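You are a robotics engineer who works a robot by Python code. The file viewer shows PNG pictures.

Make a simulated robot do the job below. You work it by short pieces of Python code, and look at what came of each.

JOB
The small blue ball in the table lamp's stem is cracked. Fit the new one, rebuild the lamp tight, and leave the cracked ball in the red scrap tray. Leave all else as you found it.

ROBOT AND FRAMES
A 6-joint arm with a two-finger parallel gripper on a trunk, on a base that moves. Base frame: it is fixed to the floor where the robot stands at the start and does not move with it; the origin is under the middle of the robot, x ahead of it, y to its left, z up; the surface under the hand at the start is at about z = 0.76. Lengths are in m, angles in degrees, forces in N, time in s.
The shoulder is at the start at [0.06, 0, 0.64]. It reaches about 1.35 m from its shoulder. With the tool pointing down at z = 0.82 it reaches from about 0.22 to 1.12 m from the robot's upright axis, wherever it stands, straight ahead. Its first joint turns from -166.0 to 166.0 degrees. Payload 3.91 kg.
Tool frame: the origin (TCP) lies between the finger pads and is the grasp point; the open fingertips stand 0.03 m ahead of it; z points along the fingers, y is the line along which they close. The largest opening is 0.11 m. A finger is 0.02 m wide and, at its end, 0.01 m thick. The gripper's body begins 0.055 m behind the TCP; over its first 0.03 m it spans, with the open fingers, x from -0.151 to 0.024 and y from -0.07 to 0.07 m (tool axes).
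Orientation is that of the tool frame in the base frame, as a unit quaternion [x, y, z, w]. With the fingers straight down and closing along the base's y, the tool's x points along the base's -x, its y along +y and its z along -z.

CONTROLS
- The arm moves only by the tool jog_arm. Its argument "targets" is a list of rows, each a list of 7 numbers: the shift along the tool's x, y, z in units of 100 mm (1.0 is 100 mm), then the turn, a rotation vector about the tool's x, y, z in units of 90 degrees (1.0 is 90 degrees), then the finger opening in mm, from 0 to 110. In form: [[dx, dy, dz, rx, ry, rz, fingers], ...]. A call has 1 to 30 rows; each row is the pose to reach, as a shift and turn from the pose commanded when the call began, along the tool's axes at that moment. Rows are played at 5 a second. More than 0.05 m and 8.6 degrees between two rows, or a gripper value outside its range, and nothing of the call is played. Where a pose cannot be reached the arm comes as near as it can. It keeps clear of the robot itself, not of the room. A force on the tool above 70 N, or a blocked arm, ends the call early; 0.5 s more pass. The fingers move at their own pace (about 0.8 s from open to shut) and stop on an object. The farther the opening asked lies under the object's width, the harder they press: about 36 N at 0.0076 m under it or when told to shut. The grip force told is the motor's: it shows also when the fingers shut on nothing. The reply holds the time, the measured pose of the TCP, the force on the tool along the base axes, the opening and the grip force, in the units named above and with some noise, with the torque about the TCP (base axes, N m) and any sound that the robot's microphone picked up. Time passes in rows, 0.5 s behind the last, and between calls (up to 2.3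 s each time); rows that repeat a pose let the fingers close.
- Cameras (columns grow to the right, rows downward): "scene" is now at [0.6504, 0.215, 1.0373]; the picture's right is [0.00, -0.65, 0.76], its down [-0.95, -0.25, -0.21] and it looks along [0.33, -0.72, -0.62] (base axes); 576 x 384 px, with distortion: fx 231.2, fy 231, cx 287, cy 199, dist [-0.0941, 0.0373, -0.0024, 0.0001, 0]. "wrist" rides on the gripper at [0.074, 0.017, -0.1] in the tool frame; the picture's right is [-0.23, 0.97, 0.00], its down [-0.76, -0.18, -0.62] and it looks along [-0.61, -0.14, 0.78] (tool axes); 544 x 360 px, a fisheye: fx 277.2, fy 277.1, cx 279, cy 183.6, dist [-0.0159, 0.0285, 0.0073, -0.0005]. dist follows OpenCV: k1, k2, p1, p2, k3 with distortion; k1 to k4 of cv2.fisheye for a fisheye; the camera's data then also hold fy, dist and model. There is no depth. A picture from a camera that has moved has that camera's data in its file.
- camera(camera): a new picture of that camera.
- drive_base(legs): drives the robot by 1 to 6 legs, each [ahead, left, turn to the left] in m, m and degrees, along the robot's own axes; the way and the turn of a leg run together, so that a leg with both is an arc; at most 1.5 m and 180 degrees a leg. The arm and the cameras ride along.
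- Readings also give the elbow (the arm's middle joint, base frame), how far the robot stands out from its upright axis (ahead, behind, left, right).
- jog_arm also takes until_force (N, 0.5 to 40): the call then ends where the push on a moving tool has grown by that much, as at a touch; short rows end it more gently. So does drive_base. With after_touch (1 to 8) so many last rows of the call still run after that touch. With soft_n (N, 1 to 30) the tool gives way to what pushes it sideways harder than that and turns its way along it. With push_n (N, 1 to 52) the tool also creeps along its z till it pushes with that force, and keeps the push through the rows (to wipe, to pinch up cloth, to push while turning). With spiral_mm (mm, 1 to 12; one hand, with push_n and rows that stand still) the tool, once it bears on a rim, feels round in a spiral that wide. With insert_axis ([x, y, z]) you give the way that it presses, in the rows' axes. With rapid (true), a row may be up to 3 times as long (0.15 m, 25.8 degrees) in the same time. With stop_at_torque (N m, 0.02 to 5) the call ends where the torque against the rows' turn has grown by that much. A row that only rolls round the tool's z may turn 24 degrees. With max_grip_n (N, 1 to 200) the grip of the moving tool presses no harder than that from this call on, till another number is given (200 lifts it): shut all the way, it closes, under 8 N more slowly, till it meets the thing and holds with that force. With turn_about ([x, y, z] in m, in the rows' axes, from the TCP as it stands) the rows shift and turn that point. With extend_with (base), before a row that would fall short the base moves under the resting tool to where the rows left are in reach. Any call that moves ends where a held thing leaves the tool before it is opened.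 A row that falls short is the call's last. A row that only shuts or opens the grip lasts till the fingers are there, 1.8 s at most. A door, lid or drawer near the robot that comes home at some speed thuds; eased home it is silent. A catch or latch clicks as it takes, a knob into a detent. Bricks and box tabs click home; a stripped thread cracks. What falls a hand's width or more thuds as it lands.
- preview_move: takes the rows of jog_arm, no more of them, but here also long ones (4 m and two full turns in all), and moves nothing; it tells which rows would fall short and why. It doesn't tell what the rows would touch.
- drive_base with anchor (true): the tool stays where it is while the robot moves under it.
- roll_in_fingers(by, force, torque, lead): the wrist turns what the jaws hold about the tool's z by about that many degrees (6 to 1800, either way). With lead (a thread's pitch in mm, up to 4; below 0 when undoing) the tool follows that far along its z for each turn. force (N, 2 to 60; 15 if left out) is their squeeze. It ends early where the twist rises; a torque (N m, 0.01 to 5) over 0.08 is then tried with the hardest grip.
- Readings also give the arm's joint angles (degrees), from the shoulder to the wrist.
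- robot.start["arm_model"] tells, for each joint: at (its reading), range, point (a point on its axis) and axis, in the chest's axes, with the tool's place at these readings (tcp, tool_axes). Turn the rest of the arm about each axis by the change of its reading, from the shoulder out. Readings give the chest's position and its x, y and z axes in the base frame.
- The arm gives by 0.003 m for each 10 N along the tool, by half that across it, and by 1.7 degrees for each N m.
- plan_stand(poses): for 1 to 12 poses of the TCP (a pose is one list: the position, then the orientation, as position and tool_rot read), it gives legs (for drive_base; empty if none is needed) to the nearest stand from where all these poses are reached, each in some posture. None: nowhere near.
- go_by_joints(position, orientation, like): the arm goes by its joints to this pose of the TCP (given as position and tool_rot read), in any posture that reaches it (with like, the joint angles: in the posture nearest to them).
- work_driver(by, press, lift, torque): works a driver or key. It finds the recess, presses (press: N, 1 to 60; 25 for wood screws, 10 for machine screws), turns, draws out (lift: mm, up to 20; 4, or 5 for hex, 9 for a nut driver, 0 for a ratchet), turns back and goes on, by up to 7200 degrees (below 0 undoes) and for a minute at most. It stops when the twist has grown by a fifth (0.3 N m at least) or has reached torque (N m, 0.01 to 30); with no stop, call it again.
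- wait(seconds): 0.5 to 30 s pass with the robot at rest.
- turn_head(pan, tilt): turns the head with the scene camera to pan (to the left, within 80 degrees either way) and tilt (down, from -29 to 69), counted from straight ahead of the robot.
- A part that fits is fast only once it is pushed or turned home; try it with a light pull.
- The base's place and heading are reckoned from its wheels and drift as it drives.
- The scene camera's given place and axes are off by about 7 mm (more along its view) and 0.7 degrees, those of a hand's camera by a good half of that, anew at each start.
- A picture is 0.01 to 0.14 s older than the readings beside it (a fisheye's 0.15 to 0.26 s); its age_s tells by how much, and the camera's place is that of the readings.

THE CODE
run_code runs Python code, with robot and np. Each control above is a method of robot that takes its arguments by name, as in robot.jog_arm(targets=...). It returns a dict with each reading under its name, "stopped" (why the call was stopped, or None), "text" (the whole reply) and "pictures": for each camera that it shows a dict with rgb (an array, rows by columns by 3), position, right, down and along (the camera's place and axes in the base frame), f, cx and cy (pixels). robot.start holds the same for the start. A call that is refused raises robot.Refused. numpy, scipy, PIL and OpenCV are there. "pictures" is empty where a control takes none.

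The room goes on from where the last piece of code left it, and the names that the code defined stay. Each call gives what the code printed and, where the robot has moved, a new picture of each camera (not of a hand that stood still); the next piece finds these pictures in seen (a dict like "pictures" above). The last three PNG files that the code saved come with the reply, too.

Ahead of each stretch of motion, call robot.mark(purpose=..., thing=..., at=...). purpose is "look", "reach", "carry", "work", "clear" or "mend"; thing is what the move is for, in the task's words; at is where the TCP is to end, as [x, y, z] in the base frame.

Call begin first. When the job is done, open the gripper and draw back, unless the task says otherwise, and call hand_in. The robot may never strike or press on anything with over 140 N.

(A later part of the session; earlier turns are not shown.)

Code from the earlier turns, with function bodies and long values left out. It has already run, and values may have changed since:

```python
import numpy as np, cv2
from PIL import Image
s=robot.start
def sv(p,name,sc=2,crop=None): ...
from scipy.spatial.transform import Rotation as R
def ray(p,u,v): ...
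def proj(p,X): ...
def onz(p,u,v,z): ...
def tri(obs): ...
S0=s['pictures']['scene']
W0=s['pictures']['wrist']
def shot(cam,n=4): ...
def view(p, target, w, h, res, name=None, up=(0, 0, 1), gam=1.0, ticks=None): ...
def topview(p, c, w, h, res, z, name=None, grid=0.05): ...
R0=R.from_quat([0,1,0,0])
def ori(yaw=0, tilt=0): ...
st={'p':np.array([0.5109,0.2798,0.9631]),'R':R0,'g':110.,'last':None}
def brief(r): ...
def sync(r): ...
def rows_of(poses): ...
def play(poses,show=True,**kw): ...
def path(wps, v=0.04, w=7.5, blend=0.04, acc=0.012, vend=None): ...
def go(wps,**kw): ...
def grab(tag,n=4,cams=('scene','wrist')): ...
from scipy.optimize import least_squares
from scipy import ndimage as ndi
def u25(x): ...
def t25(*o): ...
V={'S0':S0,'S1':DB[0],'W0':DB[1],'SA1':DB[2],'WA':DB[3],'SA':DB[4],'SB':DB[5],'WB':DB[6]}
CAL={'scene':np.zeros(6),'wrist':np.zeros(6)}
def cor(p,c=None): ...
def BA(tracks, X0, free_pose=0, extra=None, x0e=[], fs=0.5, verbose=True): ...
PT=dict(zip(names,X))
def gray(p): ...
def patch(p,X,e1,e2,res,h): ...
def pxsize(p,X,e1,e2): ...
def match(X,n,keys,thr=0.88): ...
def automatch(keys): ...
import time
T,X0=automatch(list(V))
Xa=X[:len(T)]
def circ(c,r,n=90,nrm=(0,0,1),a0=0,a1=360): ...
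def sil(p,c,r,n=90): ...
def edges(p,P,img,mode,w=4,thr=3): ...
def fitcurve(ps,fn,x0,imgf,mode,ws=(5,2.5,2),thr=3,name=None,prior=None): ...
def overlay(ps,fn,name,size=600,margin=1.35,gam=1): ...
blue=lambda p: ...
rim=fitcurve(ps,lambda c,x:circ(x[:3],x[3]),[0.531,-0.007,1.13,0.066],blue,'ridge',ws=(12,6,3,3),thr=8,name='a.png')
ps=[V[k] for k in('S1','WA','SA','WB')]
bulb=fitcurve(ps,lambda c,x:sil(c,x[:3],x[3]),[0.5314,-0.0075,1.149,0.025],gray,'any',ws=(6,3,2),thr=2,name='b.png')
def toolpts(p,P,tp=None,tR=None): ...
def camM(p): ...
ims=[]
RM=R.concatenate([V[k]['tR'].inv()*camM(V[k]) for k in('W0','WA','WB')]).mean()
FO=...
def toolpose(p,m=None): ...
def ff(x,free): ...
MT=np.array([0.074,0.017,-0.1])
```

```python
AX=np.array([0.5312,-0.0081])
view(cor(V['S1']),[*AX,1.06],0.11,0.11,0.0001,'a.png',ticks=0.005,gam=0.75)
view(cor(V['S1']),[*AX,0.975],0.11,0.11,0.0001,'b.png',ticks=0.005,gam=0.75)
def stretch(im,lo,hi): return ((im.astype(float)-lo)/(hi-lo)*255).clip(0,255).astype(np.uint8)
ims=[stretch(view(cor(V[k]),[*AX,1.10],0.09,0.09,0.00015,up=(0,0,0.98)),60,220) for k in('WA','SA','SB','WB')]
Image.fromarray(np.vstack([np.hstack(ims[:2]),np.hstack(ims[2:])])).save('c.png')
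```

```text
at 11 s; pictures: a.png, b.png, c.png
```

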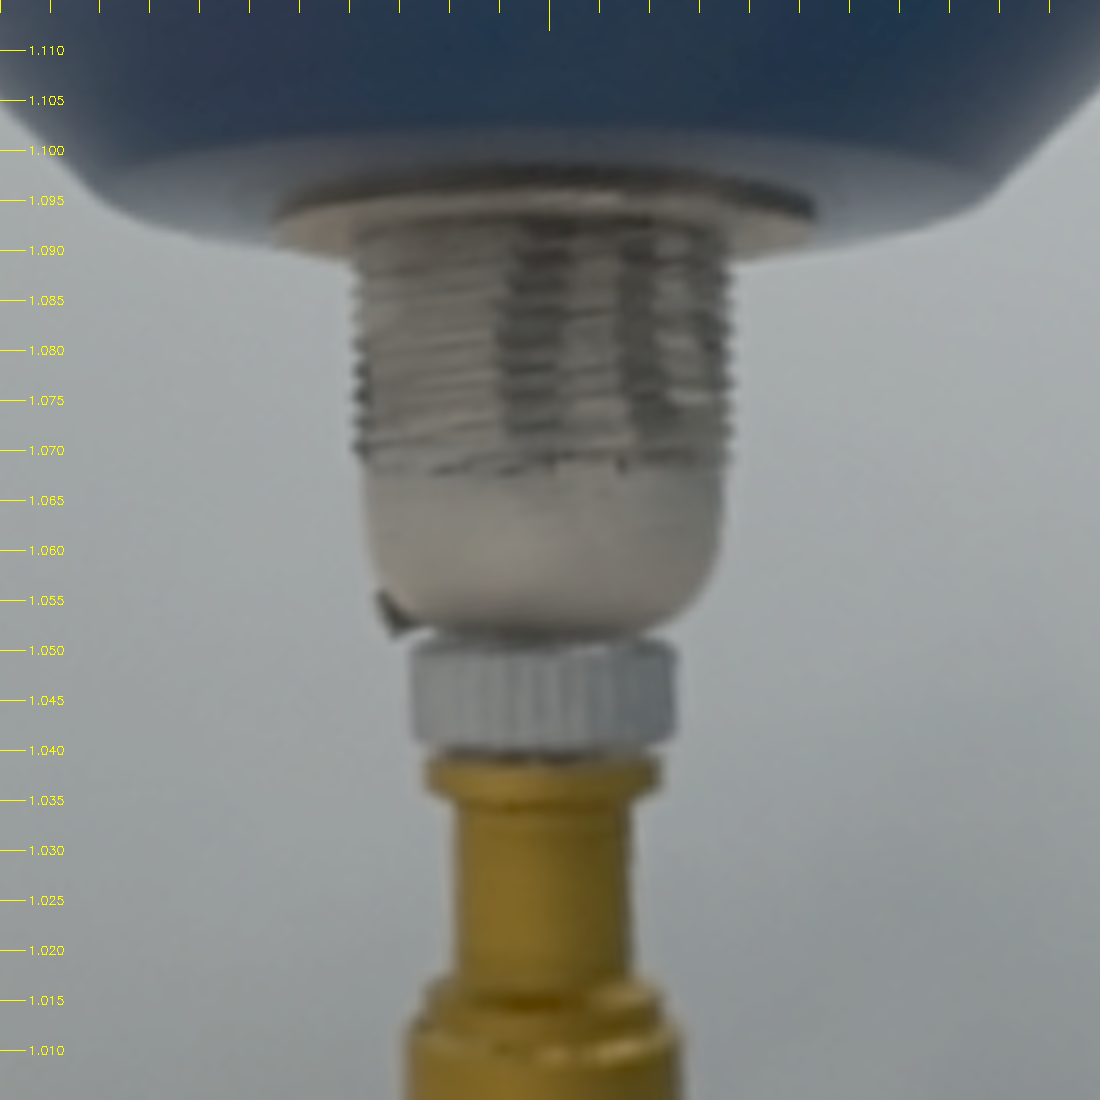

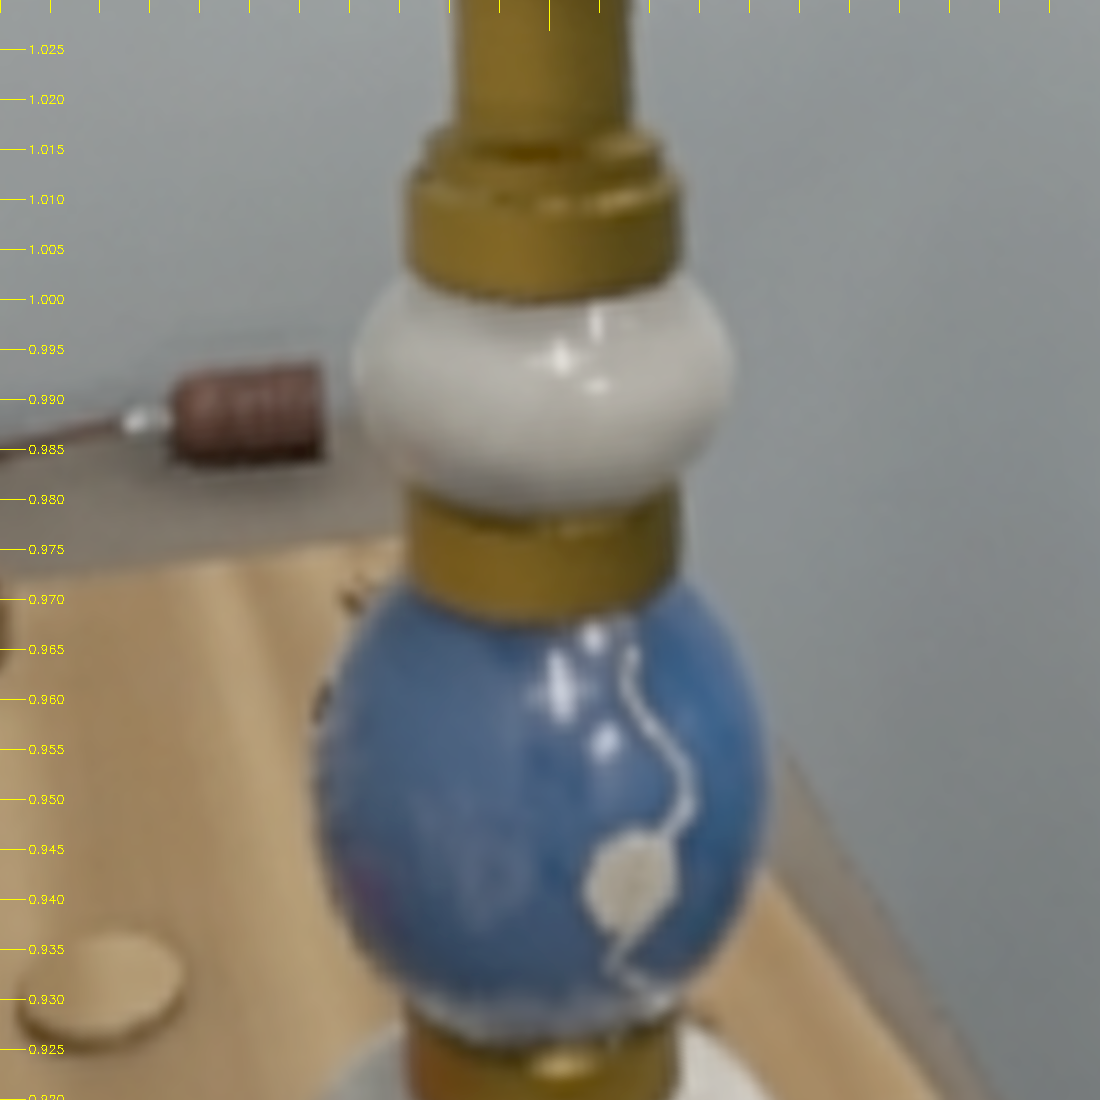

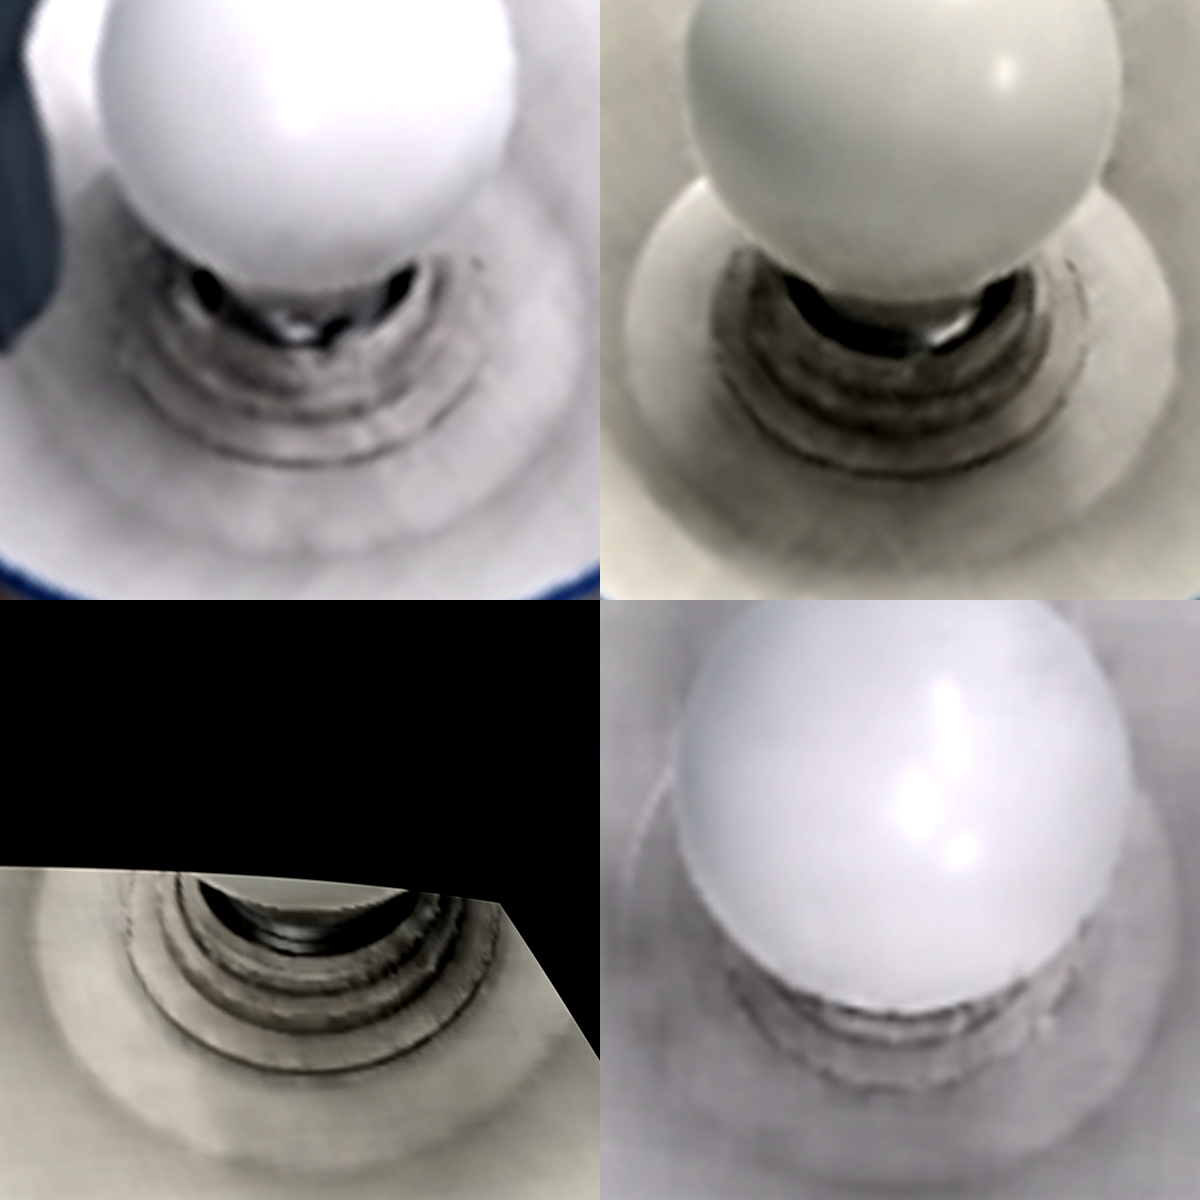

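```python
MT=np.array([0.074,0.0173,-0.1003])
def truepose(r=None):
    p=r['pictures'].get('wrist') if r and r.get('pictures') else None
    if p is None: p=robot.camera(camera='wrist')['pictures']['wrist']
    return toolpose(p)
def ypr(Q): return (Q*R0.inv()).as_euler('ZYX',degrees=True)
def sync(r=None):
    st['p'],st['R']=truepose(r)
    if r: st['last']=r
def brief(r):
    tp,Q=truepose(r)
    print('t',r['t'],'TRUE',tp,np.round(ypr(Q),2),'read',r['position'],'F',r['force'],'T',r['wrist_torque'],'w',r['gripper_width'],'gf',r['gripper_force'],'j',r['joint angles'],'stop:',r['stopped'])
    known=('t:','position','tool_rot','force:','wrist_torque','gripper_','joint angles','elbow','robot x','stands out','chest','head pan','joints allow')
    for l in r['text'].split('\n'):
        if l and not l.startswith(known): print('   >>',l)
st['g']=85.
sync(); print(st['p'],ypr(st['R']))
robot.mark(purpose="reach",thing="bulb",at=[0.5311,-0.0083,1.155])
r=go([([0.5311,-0.0083,1.195],ori(-90),72),([0.5311,-0.0083,1.155],ori(-90),66)],v=0.02,acc=0.008)
gC=grab('C',4)
fitcurve([gC['wrist']],lambda c,x:sil(c,x[:3],0.0275),bulb[:3],gray,'any',ws=(4,3,2),thr=2,name='a.png')
```

```text
[ 0.5304 -0.0112  1.2262] [-90.02     0.0768   0.    ]
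t 13.4 TRUE [ 0.5318 -0.0064  1.1529] [-89.84   0.13  -0.22] read [0.5312, -0.0061, 1.1547] F [-0.1, 0.7, 0.6] T [-0.03, -0.02, -0.01] w 0.066 gf 0.1 j [0.9, -10.7, 0.0, 91.8, 0.1, 98.9, 89.1] stop: None
fit [ 0.5302 -0.0079  1.1447] [('C', 'w', 67, 0.48)]
at 13 s; pictures: scene, wrist, a.png
```

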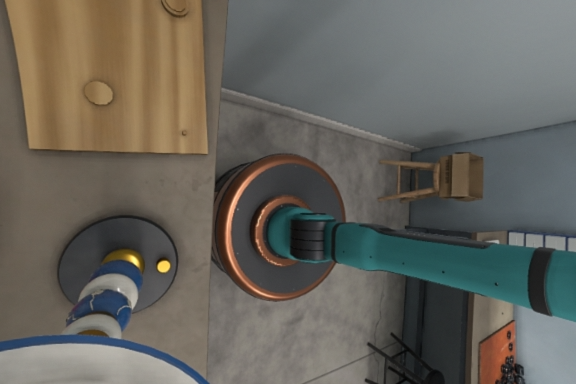

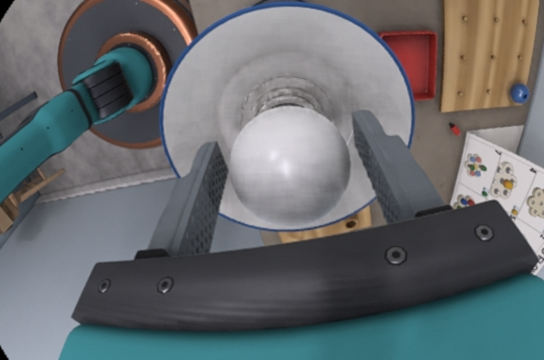

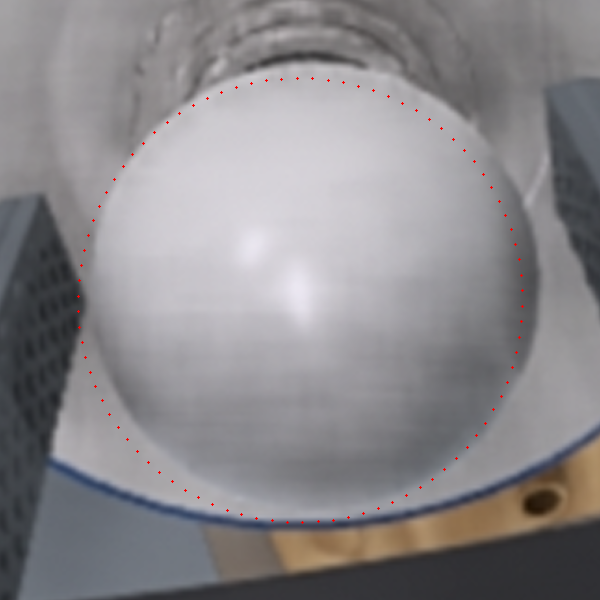

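```python
V['WC']=gC['wrist'];V['SC']=gC['scene']
for k in('WA','WB','WC'):
    x=fitcurve([V[k]],lambda c,x:circ(x[:3],0.0694),rim[:3],blue,'ridge',ws=(6,3,3),thr=8,name='a.png')
def relocate(key,keys=('SA','S0','SB','WB','WA')):
    T=[];Xs=[]
    for t,Xi in zip(T_all,X_all):
        pass
T_all,X_all=T,Xa
def posecheck(p,n=(0,0,1)):
    V['_']=p;o=[];Xs=[]
    for t,Xi,x0 in zip(T_all,X_all,X0):
        if x0[2]>0.78 or abs(Xi[2]-x0[2])>0.004: continue
        for ref in ('SB','SA','WB'):
            if ref not in t: continue
            m=match(Xi,np.array([0,0,1.]),[ref,'_'])
            if m:
                Xj=onz(cor(V[ref]),*m[ref],Xi[2]);o.append(m['_']);Xs.append(Xj);break
    o=np.array(o);Xs=np.array(Xs);c=cor(p);del V['_']
    sol=least_squares(lambda d:(proj(c,Xs-d)-o).ravel(),np.zeros(3),loss='cauchy',f_scale=0.2,x_scale=1e-3)
    print(p['tag'],p['cam'],len(o),'camera shift needed mm',sol.x*1000,'res',np.median(abs(sol.fun)).round(2))
posecheck(V['SC']);posecheck(V['WC'])
```

```text
fit [ 0.5311 -0.009   1.1216] [('A', 'w', 70, 0.13)]
fit [ 0.531  -0.0078  1.1229] [('B', 'w', 79, 0.23)]
fit [ 0.5323 -0.0055  1.1214] [('C', 'w', 72, 0.2)]
C scene 15 camera shift needed mm [-0.0386 -0.0994 -0.1729] res 0.06
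C wrist 30 camera shift needed mm [ 0.7357 -3.4857  2.8987] res 0.17
at 13 s; pictures: a.png
```

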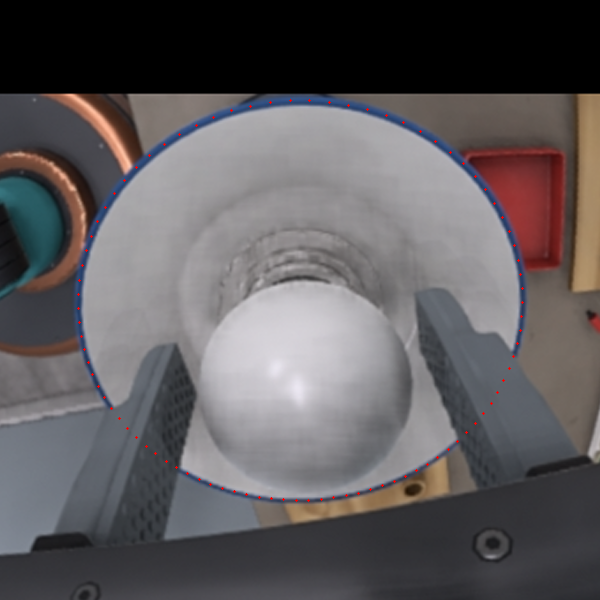

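```python
V['SC']['tp'],V['SC']['tR']
for k in('S1','SA1','SA','SB','SC','W0','WA','WB','WC'):
    p=V[k];print(k,p['head'],p['tp'],p['tR'].inv().apply(p['position']-p['tp']),(p['tR'].inv()*camM(p)).as_rotvec(degrees=True))
for a,b in(('S1','W0'),('SA1','WA'),('SA','WA'),('SB','WB'),('SC','WC')):
    s_,w_=V[a],V[b];print(a,b,camM(s_).inv().apply(w_['position']-s_['position']),(camM(s_).inv()*camM(w_)).as_rotvec(degrees=True))
for i in range(3):
    q=robot.camera(camera='wrist')['pictures']['wrist'];print(q['position'],q['along'],q['age_s'])
print(st['last']['pictures']['wrist']['position'],seen['wrist']['position'])
print(np.abs(q['rgb'].astype(float)-V['WC']['rgb']).mean(),np.abs(st['last']['pictures']['wrist']['rgb'].astype(float)-V['WC']['rgb']).mean())
```

```text
S1 [-72.0, 21.9] [0.5109 0.2796 0.963 ] [-0.0702 -0.0963 -0.0982] [ 39.1153  67.516  -63.0433]
SA1 [-72.1, 21.9] [0.5249 0.1375 1.2397] [-0.0697 -0.095  -0.0993] [ 39.0881  67.5227 -63.0505]
SA [-30.0, 0.0] [0.5229 0.1364 1.2417] [-0.1095 -0.0479 -0.0441] [ 23.4713  23.4181 -87.7745]
SB [-30.0, 0.0] [ 0.5305 -0.0094  1.2262] [-0.1103 -0.0483 -0.0451] [ 23.5557  23.3923 -87.6957]
SC [-30.0, 0.0] [ 0.5312 -0.0061  1.1547] [-0.111  -0.0493 -0.0446] [ 23.4379  23.416  -87.7868]
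W0 [-72.0, 21.9] [0.5109 0.2796 0.963 ] [ 0.0744  0.0182 -0.0991] [-27.343  -34.5336  98.7837]
WA [-72.1, 21.9] [0.5249 0.1375 1.2397] [ 0.0756  0.0179 -0.1014] [-27.4964 -34.5384  98.8136]
WB [-30.0, 0.0] [ 0.5305 -0.0094  1.2262] [ 0.0723  0.0172 -0.1002] [-27.5068 -34.6412  98.8525]
WC [-30.0, 0.0] [ 0.5312 -0.0061  1.1547] [ 0.0736  0.0177 -0.0986] [-27.4631 -34.4612  98.6775]
S1 W0 [-0.0345  0.1749 -0.0473] [  91.5587   56.1722 -118.221 ]
SA1 WA [-0.033   0.1751 -0.0459] [  91.6092   56.225  -118.0506]
SA WA [-0.0304  0.1831 -0.0814] [  33.1589   46.5372 -147.4446]
SB WB [-0.029   0.1825 -0.0807] [  33.1496   46.5001 -147.4496]
SC WC [-0.0312  0.1846 -0.0802] [  33.1977   46.5874 -147.5848]
[0.5493 0.0674 1.2533] [-0.1432 -0.6061 -0.7824] 0.23
[0.5493 0.0674 1.2533] [-0.1432 -0.6061 -0.7824] 0.23
[0.5493 0.0674 1.2533] [-0.1432 -0.6061 -0.7824] 0.23
Traceback (most recent call last):
  File "code20", line 9, in <module>
    print(st['last']['pictures']['wrist']['position'],seen['wrist']['position'])
          ~~~~~~~~~~~~~~~~~~~~~~^^^^^^^^^
KeyError: 'wrist'
at 13 s; pictures: none, as the robot has not moved
```

```python
def cor(p,c=None):
    if c is None: c=p.get('own',CAL[p['cam']])
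    M=camM(p).as_matrix();M2=M@R.from_rotvec(c[3:]).as_matrix()
    q=dict(p);q['position']=p['position']+M@c[:3];q['right'],q['down'],q['along']=M2.T
    return q
_cm={}
def camM(p):
    key=(*p['right'],*p['down'])
    if key not in _cm:
        M=np.stack([p['right'],p['down'],p['along']],1);U,_,Vt=np.linalg.svd(M);_cm[key]=R.from_matrix(U@Vt)
    return _cm[key]
T,X0=automatch(list(V));print(len(T))
def BA2(tracks,X0,free,sig=(0.002,0.003),rimv=(),fs=0.15):
    views=sorted({k for t in tracks for k in t}); n=len(tracks)
    idx={k:np.array([i for i,t in enumerate(tracks) if k in t]) for k in views}
    uv={k:np.array([t[k] for t in tracks if k in t]) for k in views}
    from scipy.sparse import lil_matrix
    E={}
    for k in rimv:
        xx=fitcurve([V[k]],lambda c,x:circ(x[:3],rim[3]),rim[:3],blue,'ridge',ws=(8,4,3),thr=8,prior=lambda x:(x-rim[:3])*300)
        E[k]=edges(V[k],circ(xx,rim[3]),blue(V[k]),'ridge',2.5,8)
    g=16+6*len(free)
    def cs(x,k):
        c=x[:6] if V[k]['cam']=='scene' else x[6:12]
        return c+x[16+6*free.index(k):22+6*free.index(k)] if k in free else c
    def f(x):
        X=x[g:].reshape(-1,3);C={k:cor(V[k],cs(x,k)) for k in views}
        res=[(proj(C[k],X[idx[k]])-uv[k]).ravel() for k in views]
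        for k,e in E.items(): res.append(0.5*np.sum((proj(C[k],circ(x[12:15],x[15]))[e[:,0].astype(int)]-e[:,1:3])*e[:,3:],1))
        res.append(x[:12]/np.array([.005]*3+[.01]*3+[.003]*3+[.006]*3)*0.1)
        res.append(x[16:g]/np.tile([sig[0]]*3+[sig[1]]*3,len(free))*0.1)
        return np.concatenate(res)
    x0=np.r_[CAL['scene'],CAL['wrist'],rim,np.zeros(6*len(free)),np.ravel(X0)]
    # dense Gauss-Newton with IRLS
    x=x0.copy()
    rowpt=np.concatenate([np.repeat(idx[k],2) for k in views]);m0=len(rowpt)
    for it in range(12):
        r0=f(x);J=np.zeros((len(r0),len(x)))
        for j in range(g):
            d=np.zeros(len(x));d[j]=1e-6;J[:,j]=(f(x+d)-r0)/1e-6
        for a in range(3):
            d=np.zeros(len(x));d[g+a::3]=1e-6;J[np.arange(m0),g+3*rowpt+a]=((f(x+d)-r0)/1e-6)[:m0]
        w=1/(1+(r0/fs)**2);w[-(g-4):]=1
        A=J.T@(J*w[:,None])+np.eye(len(x))*1.0;x-=np.linalg.solve(A,J.T@(w*r0))
    r0=f(x);o=0;sd=np.sqrt(np.diag(np.linalg.inv(A)))*0.12
    for k in views:
        e=r0[o:o+2*len(idx[k])].reshape(-1,2);o+=2*len(idx[k]);s_=''
        if k in free:
            d=x[16+6*free.index(k):22+6*free.index(k)];s_=(camM(V[k]).apply(d[:3])*1000).round(1),np.degrees(camM(V[k]).apply(d[3:])).round(2)
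        print(k,len(e),'med',np.median(np.linalg.norm(e,axis=1)).round(2),s_)
    print('scene',x[:3]*1000,np.degrees(x[3:6]),'sd',sd[:3]*1000,'wrist',x[6:9]*1000,np.degrees(x[9:12]),'rim',x[12:16])
    return x,{k:cs(x,k) for k in views},x[g:].reshape(-1,3)
rv=('SA1','WA','SA','SB','WB','SC','WC')
x1,own1,X1=BA2(T,X0,['W0','WA','WB','WC'],rimv=rv)
x2,own2,X2=BA2(T,X0,list(V),rimv=rv)
```

```text
346
fit [ 0.5319 -0.0073  1.1226] [('A', 's', 41, 0.1)]
fit [ 0.5311 -0.009   1.1216] [('A', 'w', 70, 0.18)]
fit [ 0.5321 -0.0065  1.1236] [('A2', 's', 67, 0.18)]
fit [ 0.5327 -0.0084  1.1227] [('B', 's', 29, 0.09)]
fit [ 0.531  -0.0078  1.1228] [('B', 'w', 79, 0.23)]
fit [ 0.5328 -0.0086  1.1227] [('C', 's', 10, 0.1)]
fit [ 0.5323 -0.0055  1.1213] [('C', 'w', 72, 0.2)]
S0 110 med 0.04 
S1 12 med 0.09 
SA 250 med 0.08 
SA1 43 med 0.09 
SB 68 med 0.06 
SC 66 med 0.05 
W0 37 med 0.04 (array([-0.7, -1.5,  0. ]), array([ 0.01, -0.06,  0.05]))
WA 140 med 0.12 (array([ 0.3,  0.1, -0.8]), array([-0.08,  0.05,  0.01]))
WB 174 med 0.08 (array([ 0.7,  0.1, -1.1]), array([0.07, 0.1 , 0.  ]))
WC 127 med 0.06 (array([-1.3, -2.1,  0.5]), array([ 0.07, -0.22, -0.12]))
scene [ -1.7022   2.8564 -10.1001] [ 0.0703  0.5397 -0.175 ] sd [0.0772 0.0951 0.0623] wrist [-3.6055  1.6643  5.0862] [ 0.5399 -0.0698  0.2272] rim [ 0.5319 -0.0081  1.1223  0.0695]
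fit [ 0.5319 -0.0073  1.1226] [('A', 's', 41, 0.1)]
fit [ 0.5311 -0.009   1.1216] [('A', 'w', 70, 0.18)]
fit [ 0.5321 -0.0065  1.1236] [('A2', 's', 67, 0.18)]
fit [ 0.5327 -0.0084  1.1227] [('B', 's', 29, 0.09)]
fit [ 0.531  -0.0078  1.1228] [('B', 'w', 79, 0.23)]
fit [ 0.5328 -0.0086  1.1227] [('C', 's', 10, 0.1)]
fit [ 0.5323 -0.0055  1.1213] [('C', 'w', 72, 0.2)]
S0 110 med 0.05 (array([ 1.4,  0.9, -0.2]), array([-0.1 ,  0.05, -0.09]))
S1 12 med 0.06 (array([-0.5,  0.4, -1. ]), array([-0.14, -0.09, -0.08]))
SA 250 med 0.06 (array([-0.1, -0.4,  1. ]), array([ 0.07, -0.02,  0.01]))
SA1 43 med 0.08 (array([ 0.1, -0.3,  0. ]), array([ 0.01,  0.01, -0.  ]))
SB 68 med 0.04 (array([0.1, 0.8, 0.7]), array([-0.02, -0.03,  0.08]))
SC 66 med 0.03 (array([0.1, 0.8, 0.6]), array([-0.05, -0.03,  0.11]))
W0 37 med 0.04 (array([-0.7, -0.9, -0.2]), array([-0.02, -0.1 ,  0.04]))
WA 140 med 0.12 (array([ 0.8,  0.1, -0.4]), array([-0.1 ,  0.07,  0.02]))
WB 174 med 0.07 (array([ 0.3,  0.4, -1.2]), array([0.07, 0.05, 0.  ]))
WC 127 med 0.06 (array([-1.5, -1.9,  0.7]), array([ 0.08, -0.24, -0.11]))
scene [ -2.3219   3.4459 -10.1784] [ 0.1886  0.5936 -0.136 ] sd [1.8071 1.5101 1.8222] wrist [-3.5125  1.8137  4.6821] [ 0.5204 -0.0173  0.238 ] rim [ 0.5321 -0.0076  1.1234  0.0692]
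at 13 s; pictures: none, as the robot has not moved
```

```python
CAL['scene']=x1[:6].copy();CAL['wrist']=x1[6:12].copy();rim=x1[12:16].copy()
for k in('W0','WA','WB','WC'): V[k]['own']=own1[k]
X_all,T_all=X1,T
# wrist camera (true) in the tool frame
RW=RM*R.from_rotvec(CAL['wrist'][3:])
def wristcam(tp,Q,rgb=None,pw=None):
    q={k:W0[k] for k in('f','fy','cx','cy','dist','model')};q['position']=tp+Q.apply(PW if pw is None else pw)
    q['right'],q['down'],q['along']=(Q*RW).as_matrix().T;q['cam']='wrist';q['own']=np.zeros(6);q['rgb']=rgb;q['tag']='w';return q
print('nominal+corr',np.array([.074,.017,-.1])+RM.apply(CAL['wrist'][:3]))
def ff(x):
    o=[]
    for k,uv in FO.items():
        w=V[k]['w']+x[3];P=np.array([[.01,-w/2,.03],[-.01,-w/2,.03],[.01,w/2,.03],[-.01,w/2,.03]])
        o.append((proj(wristcam(np.zeros(3),R.identity(),pw=x[:3]),P)-u25(np.array(uv))).ravel())
    return np.concatenate(o)
print('fingers',least_squares(ff,[.074,.017,-.1,0]).x)
for k in('W0','WA','WB','WC'):
    c=cor(V[k]);Q=camM(c)*RW.inv();print(k,'vs reading',Q.inv().apply(c['position']-V[k]['tp']),ypr(Q))
# head model
def headM(h,x):
    Hh=R.from_rotvec([-np.radians(h[0]),0,0])*R.from_rotvec([0,np.radians(h[1]),0])
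    return x[:3]+Hh.apply(x[3:6]),Hh*R.from_rotvec(x[6:9])
S0['tp']=np.array(s['position']);S0['tR']=R0;S0['head']=[-49.4,-19.1]
LOG=[(V[k]['head'],V[k]['position'],camM(V[k]),V[k]['tp'],V[k]['tR']) for k in('S0','S1','SA1','SA','SB','SC')]
def fithead():
    def f(x):
        o=[]
        for h,cp,cR,tp,tR in LOG:
            a,B=headM(h,x);Q=cR*B.inv();o+= [(cp-Q.apply(a)-tp)*1000,(Q.inv()*tR).as_rotvec(degrees=True)*10]
        return np.concatenate(o)
    sol=least_squares(f,[-.084,0,-.129,-.025,0,.098,0,0,-1.57]);return sol.x,sol.fun.reshape(-1,6)
HX,e=fithead();print(HX);print(e.round(1))
for a,b in(('S1','W0'),('SA1','WA'),('SB','WB'),('SC','WC')):
    aa,B=headM(V[a]['head'],HX);Q=camM(V[a])*B.inv();tp=V[a]['position']-Q.apply(aa);c=cor(V[b])
    print(a,tp,ypr(Q),'wrist in tool',Q.inv().apply(c['position']-tp),((Q.inv()*camM(c))*RW.inv()).as_rotvec(degrees=True))
```

```text
nominal+corr [ 0.0705  0.0125 -0.0971]
fingers [ 0.0711  0.0127 -0.098   0.0041]
W0 vs reading [ 0.0716  0.0122 -0.0961] [ 0.0796  0.1433 -0.1483]
WA vs reading [ 0.0718  0.0134 -0.0976] [ 0.0284  0.1471 -0.1479]
WB vs reading [ 0.0689  0.0131 -0.0962] [-90.0452   0.1599  -0.099 ]
WC vs reading [ 0.0682  0.0123 -0.096 ] [-89.9544   0.196    0.0011]
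[-0.0858  0.0001 -0.1314 -0.0237  0.0014  0.0995 -0.0007 -0.001  -1.5708]
[[-1.2 -0.4 -0.  -0.6 -0.5 -0.3]
 [-0.4 -0.7 -0.6 -0.6 -0.1 -0.2]
 [-0.9  0.9  0.5  0.5 -0.3 -0.3]
 [ 0.1  0.6 -0.4  0.3  0.2  0.1]
 [ 0.3 -0.9  0.4 -0.1  1.1 -0.4]
 [-0.8 -1.6  0.2  0.5  0.   0.1]]
S1 [0.5105 0.2789 0.9624] [-0.0234  0.1292 -0.1784] wrist in tool [ 0.0712  0.0127 -0.0968] [-0.0299  0.0138 -0.1031]
SA1 [0.524  0.1384 1.2402] [-0.034   0.1459 -0.0625] wrist in tool [ 0.0709  0.0126 -0.0971] [ 0.0855  0.001  -0.0624]
SB [ 0.5308 -0.0103  1.2266] [-90.0415   0.0547  -0.0133] wrist in tool [ 0.0696  0.013  -0.0959] [0.0857 0.1052 0.0037]
SC [ 0.5304 -0.0077  1.1549] [-89.9867   0.0808  -0.1902] wrist in tool [ 0.0696  0.0127 -0.096 ] [-0.1912  0.1151 -0.0325]
at 13 s; pictures: none, as the robot has not moved
```

```python
PW=np.array([0.0707,0.0126,-0.0974])
HOFF={}   # per head setting: tool-frame correction of the scene-derived TCP
HOFF[(-30,0)]=np.array([-0.0011,0.0002,0.0014]); HOFF[(-72,22)]=np.array([0.0003,0,0.0004])
st['head']=[-30.,0.]
def hkey(): return (int(round(st['head'][0])),int(round(st['head'][1])))
def truepose(r=None):
    p=r['pictures'].get('scene') if r and r.get('pictures') else None
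    if p is None: p=robot.camera(camera='scene')['pictures']['scene']
    a,B=headM(st['head'],HX);Q=camM(p)*B.inv()
    return p['position']-Q.apply(a)+Q.apply(HOFF.get(hkey(),np.zeros(3))),Q
def look(tag='',n=4):
    sc=[robot.camera(camera='scene') for _ in range(n)]
    tp,Q=truepose(sc[-1])
    ws=[robot.camera(camera='wrist')['pictures']['wrist'] for _ in range(n+1)][1:]
    av=lambda ps:np.mean([q['rgb'].astype(float) for q in ps],0).round().astype(np.uint8)
    w=wristcam(tp,Q,av(ws));w['tag']=tag;w['tp']=tp;w['tR']=Q
    sp=dict(sc[-1]['pictures']['scene']);sp['rgb']=av([x['pictures']['scene'] for x in sc]);sp.update(cam='scene',tag=tag,tp=tp,tR=Q,head=list(st['head']))
    V['W'+tag]=w;V['S'+tag]=sp
    return w,sp
def intool(w,X): return w['tR'].inv().apply(np.array(X)-w['tp'])
def fitrim(w,name=None): return fitcurve([w],lambda c,x:circ(x[:3],0.0695),rim[:3],blue,'ridge',ws=(8,4,3),thr=8,name=name)
w,sp=look('C2');x=fitrim(w);print('TCP',w['tp'],ypr(w['tR']),'rim',x,'in tool',intool(w,x)*1000)
AX=np.array([x[0],x[1]-0.0002]);print(AX)
sync()
robot.mark(purpose="work",thing="bulb",at=[*AX,1.154])
P=np.array([*AX,1.154])
r=play([(P,ori(-90),62),(P,ori(-90),45)]+[(P,ori(-90),45)]*4,max_grip_n=20)
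r=play([(P,ori(-88),45),(P,ori(-86),45)]+[(P,ori(-86),45)]*2)
```

```text
fit [ 0.5314 -0.0084  1.1225] [('C2', 'w', 73, 0.19)]
TCP [ 0.5306 -0.0088  1.1535] [-89.9867   0.0808  -0.1902] rim [ 0.5314 -0.0084  1.1225] in tool [ 0.3558  0.8824 30.9842]
[ 0.5314 -0.0086]
t 15.8 TRUE [ 0.5317 -0.0088  1.1535] [-89.99   0.05   0.15] read [0.5318, -0.0067, 1.1555] F [-0.3, -0.3, -1.0] T [-0.06, 0.01, 0.01] w 0.0536 gf 17.4 j [0.9, -10.7, 0.0, 91.9, 0.1, 98.6, 89.1] stop: None
   >> mean force: [0.05, 0.3, -0.07]
t 16.7 TRUE [ 0.532  -0.0087  1.1535] [-86.47   0.03  -0.11] read [0.5321, -0.0067, 1.1555] F [-1.6, 0.2, -2.9] T [0.03, 0.05, -0.12] w 0.0536 gf 17.3 j [0.9, -10.6, 0.0, 91.8, 0.0, 98.8, 85.6] stop: None
   >> mean force: [-0.48, -0.36, -2.44]
at 17 s; pictures: scene, wrist
```

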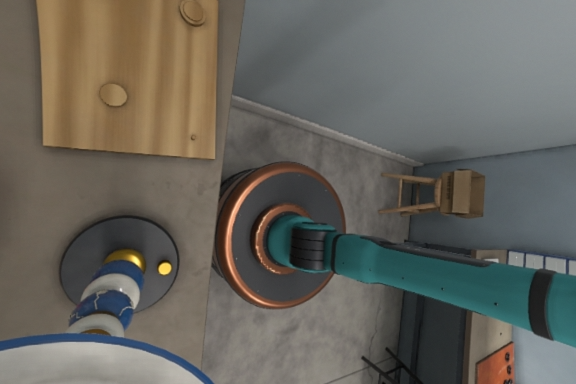

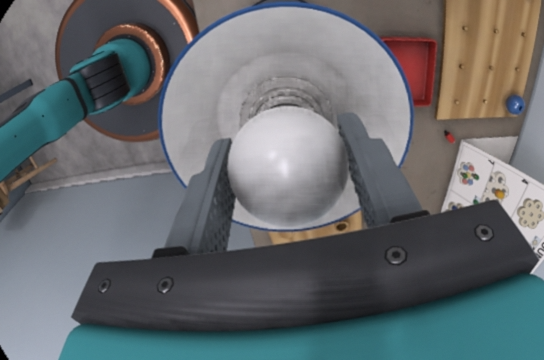

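```python
r=robot.roll_in_fingers(by=-180,force=15,torque=0.4,lead=-3.6); brief(r); sync(); st['last']=r
print({k:v for k,v in r.items() if k not in('text','pictures')}.keys())
w,sp=look('D');x=fitrim(w);print('TCP',w['tp'],ypr(w['tR']),'rim',x,'in tool',intool(w,x)*1000)
print('button',proj(cor(sp),PT['btn']))
```

```text
t 27.1 TRUE [ 0.5329 -0.008   1.1543] [93.98  0.02 -0.02] read [0.5331, -0.0092, 1.154] F [0.1, -0.1, -1.1] T [-0.01, -0.02, 0.0] w 0.0684 gf 0.0 j [1.2, -10.6, 0.0, 91.6, 0.0, 98.8, -95.1] stop: None
   >> mean force: [0.01, 0.09, 0.08]
   >> fingers rolled: -180.0
   >> strokes: 2
dict_keys(['stopped', 't', 'position', 'tool_rot', 'force', 'mean force', 'wrist_torque', 'gripper_width', 'gripper_force', 'joint angles', 'elbow', 'robot x, y, heading', 'stands out', 'chest position', 'chest axes', 'head pan, tilt', 'fingers rolled', 'strokes'])
fit [ 0.5324 -0.0084  1.1215] [('D', 'w', 74, 0.11)]
TCP [ 0.5329 -0.008   1.1543] [93.9793  0.0219 -0.0179] rim [ 0.5324 -0.0084  1.1215] in tool [ 0.3486  0.4906 32.8604]
button [[ 75.9327 269.9373]]
at 27 s; pictures: scene, wrist
```

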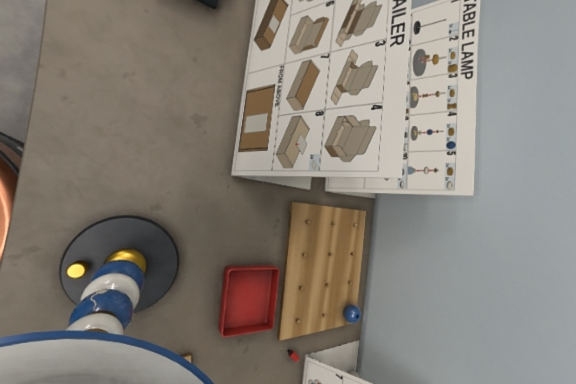

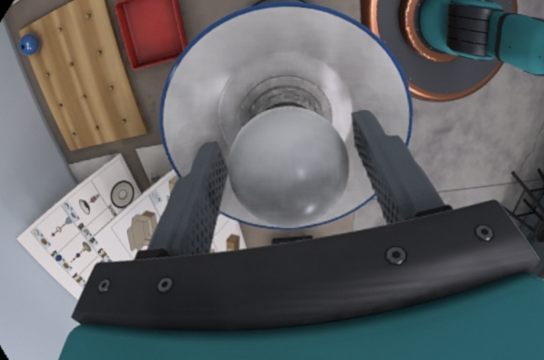

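```python
w,sp=look('D',8)
view(cor(sp),[1.0,0.33,0.98],0.5,0.36,0.0004,'a.png',up=(0,0,0.98))
view(w,[1.0,0.33,0.92],0.5,0.40,0.0004,'b.png',up=(0,0,0.98));
```

```text
at 27 s; pictures: a.png, b.png
```

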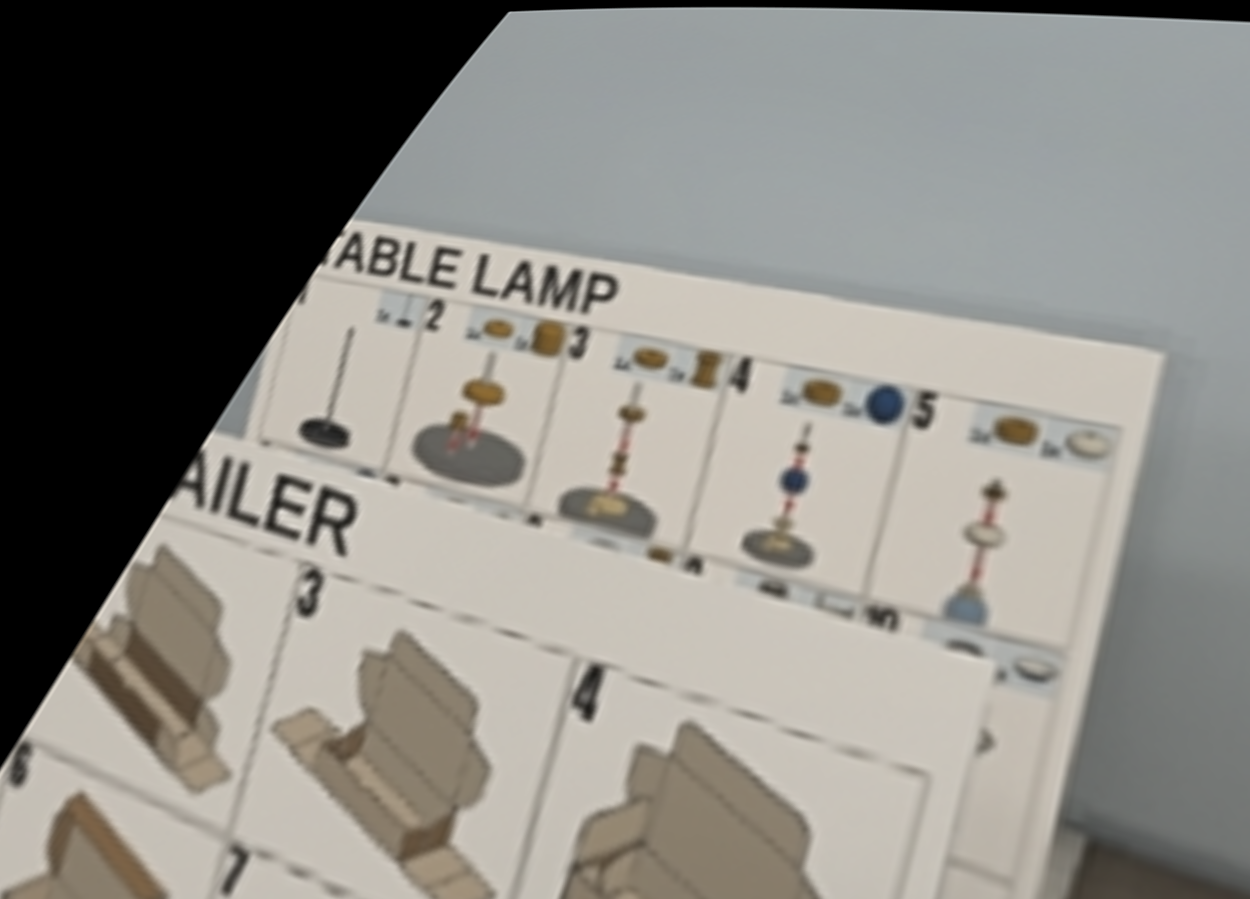

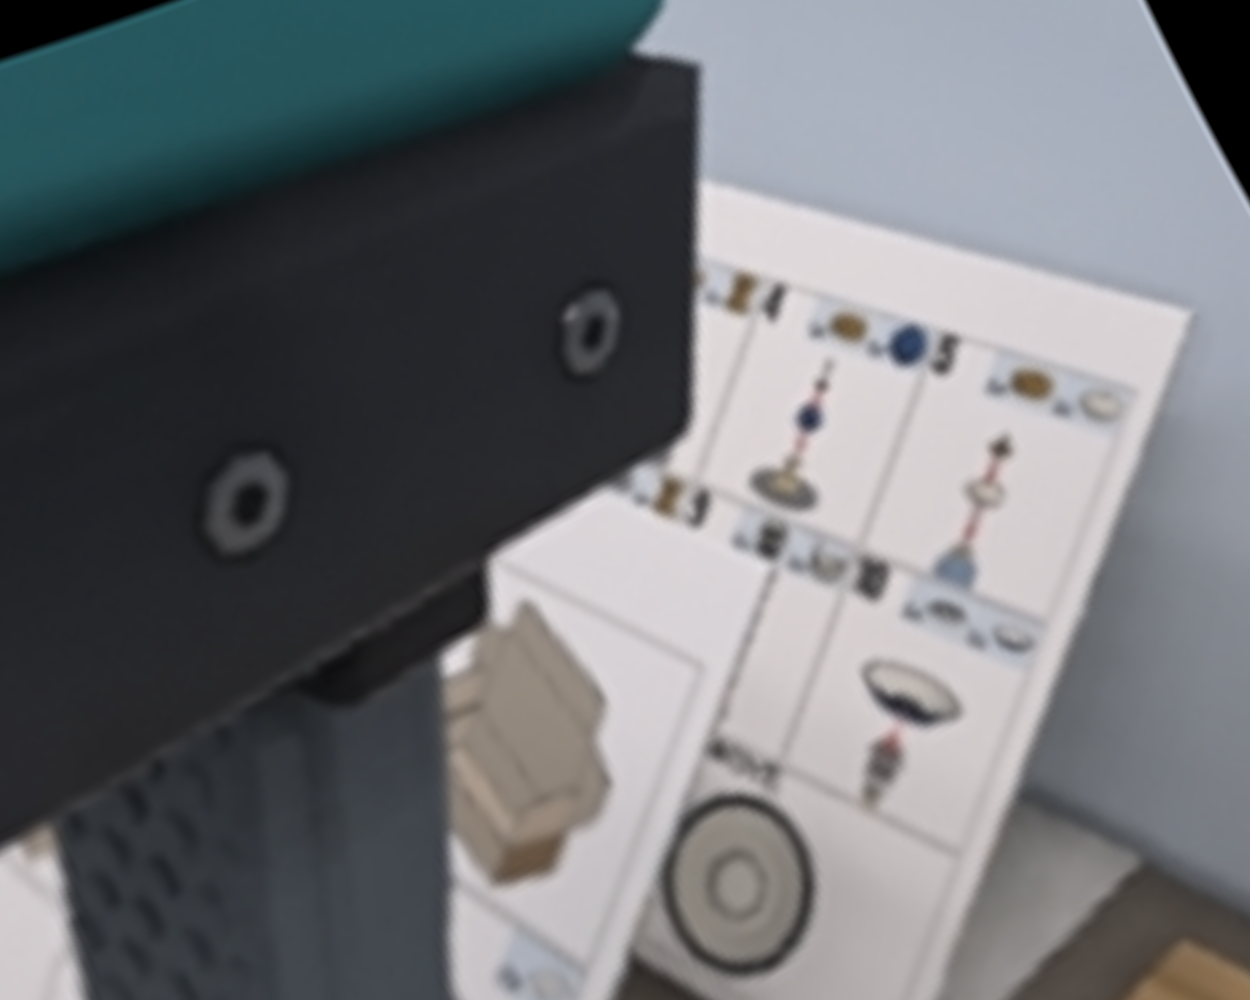

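```python
AX=np.array([0.5319,-0.0084]);st['g']=68.
robot.mark(purpose="work",thing="bulb",at=[*AX,1.163])
def rollrows(P,y0,y1,g,dz=0,step=22):
    n=int(np.ceil(abs(y1-y0)/step))+1
    f=np.r_[0.5,np.ones(max(n-2,0)),0.5];f=np.cumsum(f)/f.sum()
    return [(np.array(P)+[0,0,dz*a],ori(y0+(y1-y0)*a),g) for a in f]
sync()
r=play([(np.array([*AX,1.1545]),ori(88),64)]+rollrows([*AX,1.1545],88,-90,63))
t0=time.time()
r=robot.roll_in_fingers(by=-1440,force=15,torque=0.3,lead=-3.6); brief(r); sync(); st['last']=r
print(time.time()-t0)
```

```text
t 29.8 TRUE [ 0.5305 -0.0122  1.1546] [-90.17  -0.04   0.31] read [0.5306, -0.0115, 1.1554] F [0.6, 0.2, 0.2] T [0.01, 0.01, -0.01] w 0.0634 gf 0.0 j [1.3, -10.9, 0.0, 91.8, 0.0, 98.6, 88.9] stop: None
t 89.0 TRUE [ 0.5323 -0.0079  1.1691] [149.78  -0.37   0.01] read [0.5341, -0.0087, 1.1709] F [0.0, 0.0, -1.3] T [-0.01, 0.02, 0.02] w 0.0533 gf 13.4 j [1.2, -10.0, 0.0, 89.6, 0.1, 100.7, -150.9] stop: it has come off its thread and is still held
   >> fingers rolled: -960.0
   >> strokes: 6
   >> stopped: it has come off its thread and is still held
226.52810502052307
at 89 s; pictures: scene, wrist
```

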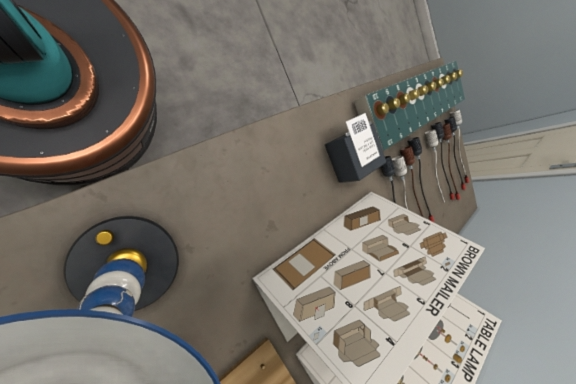

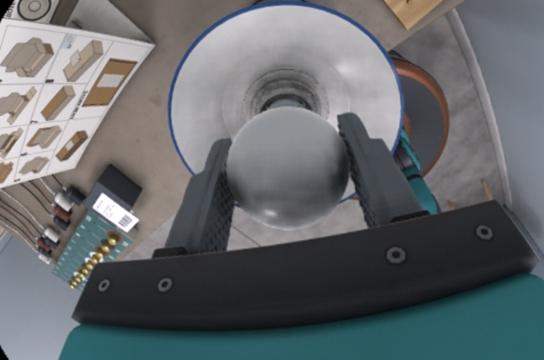

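```python
PW=np.array([0.0694,0.0126,-0.0959]);HOFF[(-30,0)]=np.array([0.0002,0.0003,0.]);HOFF[(-72,22)]=np.array([0.0016,0,-0.001])
w,sp=look('E');x=fitrim(w);print('TCP',w['tp'],ypr(w['tR']),'rim',x)
print('button',proj(cor(sp),PT['btn']))
ims=[view(cor(V[k]),[0.612,-0.445,0.785],0.08,0.08,0.00016,up=(0,0,1),ticks=0.01) for k in('S0','S1','SA1','SA','SB','WB')]
Image.fromarray(np.vstack([np.hstack(ims[:3]),np.hstack(ims[3:])])).save('a.png')
topview(cor(V['SB']),[0.53,-0.33],0.36,0.3,0.0003,0.772,'b.png',grid=0.02);
```

```text
fit [ 0.5321 -0.0087  1.1231] [('E', 'w', 55, 0.1)]
TCP [ 0.5333 -0.0086  1.1705] [149.7817  -0.3681   0.0075] rim [ 0.5321 -0.0087  1.1231]
button [[104.0228 237.1891]]
at 89 s; pictures: a.png, b.png
```

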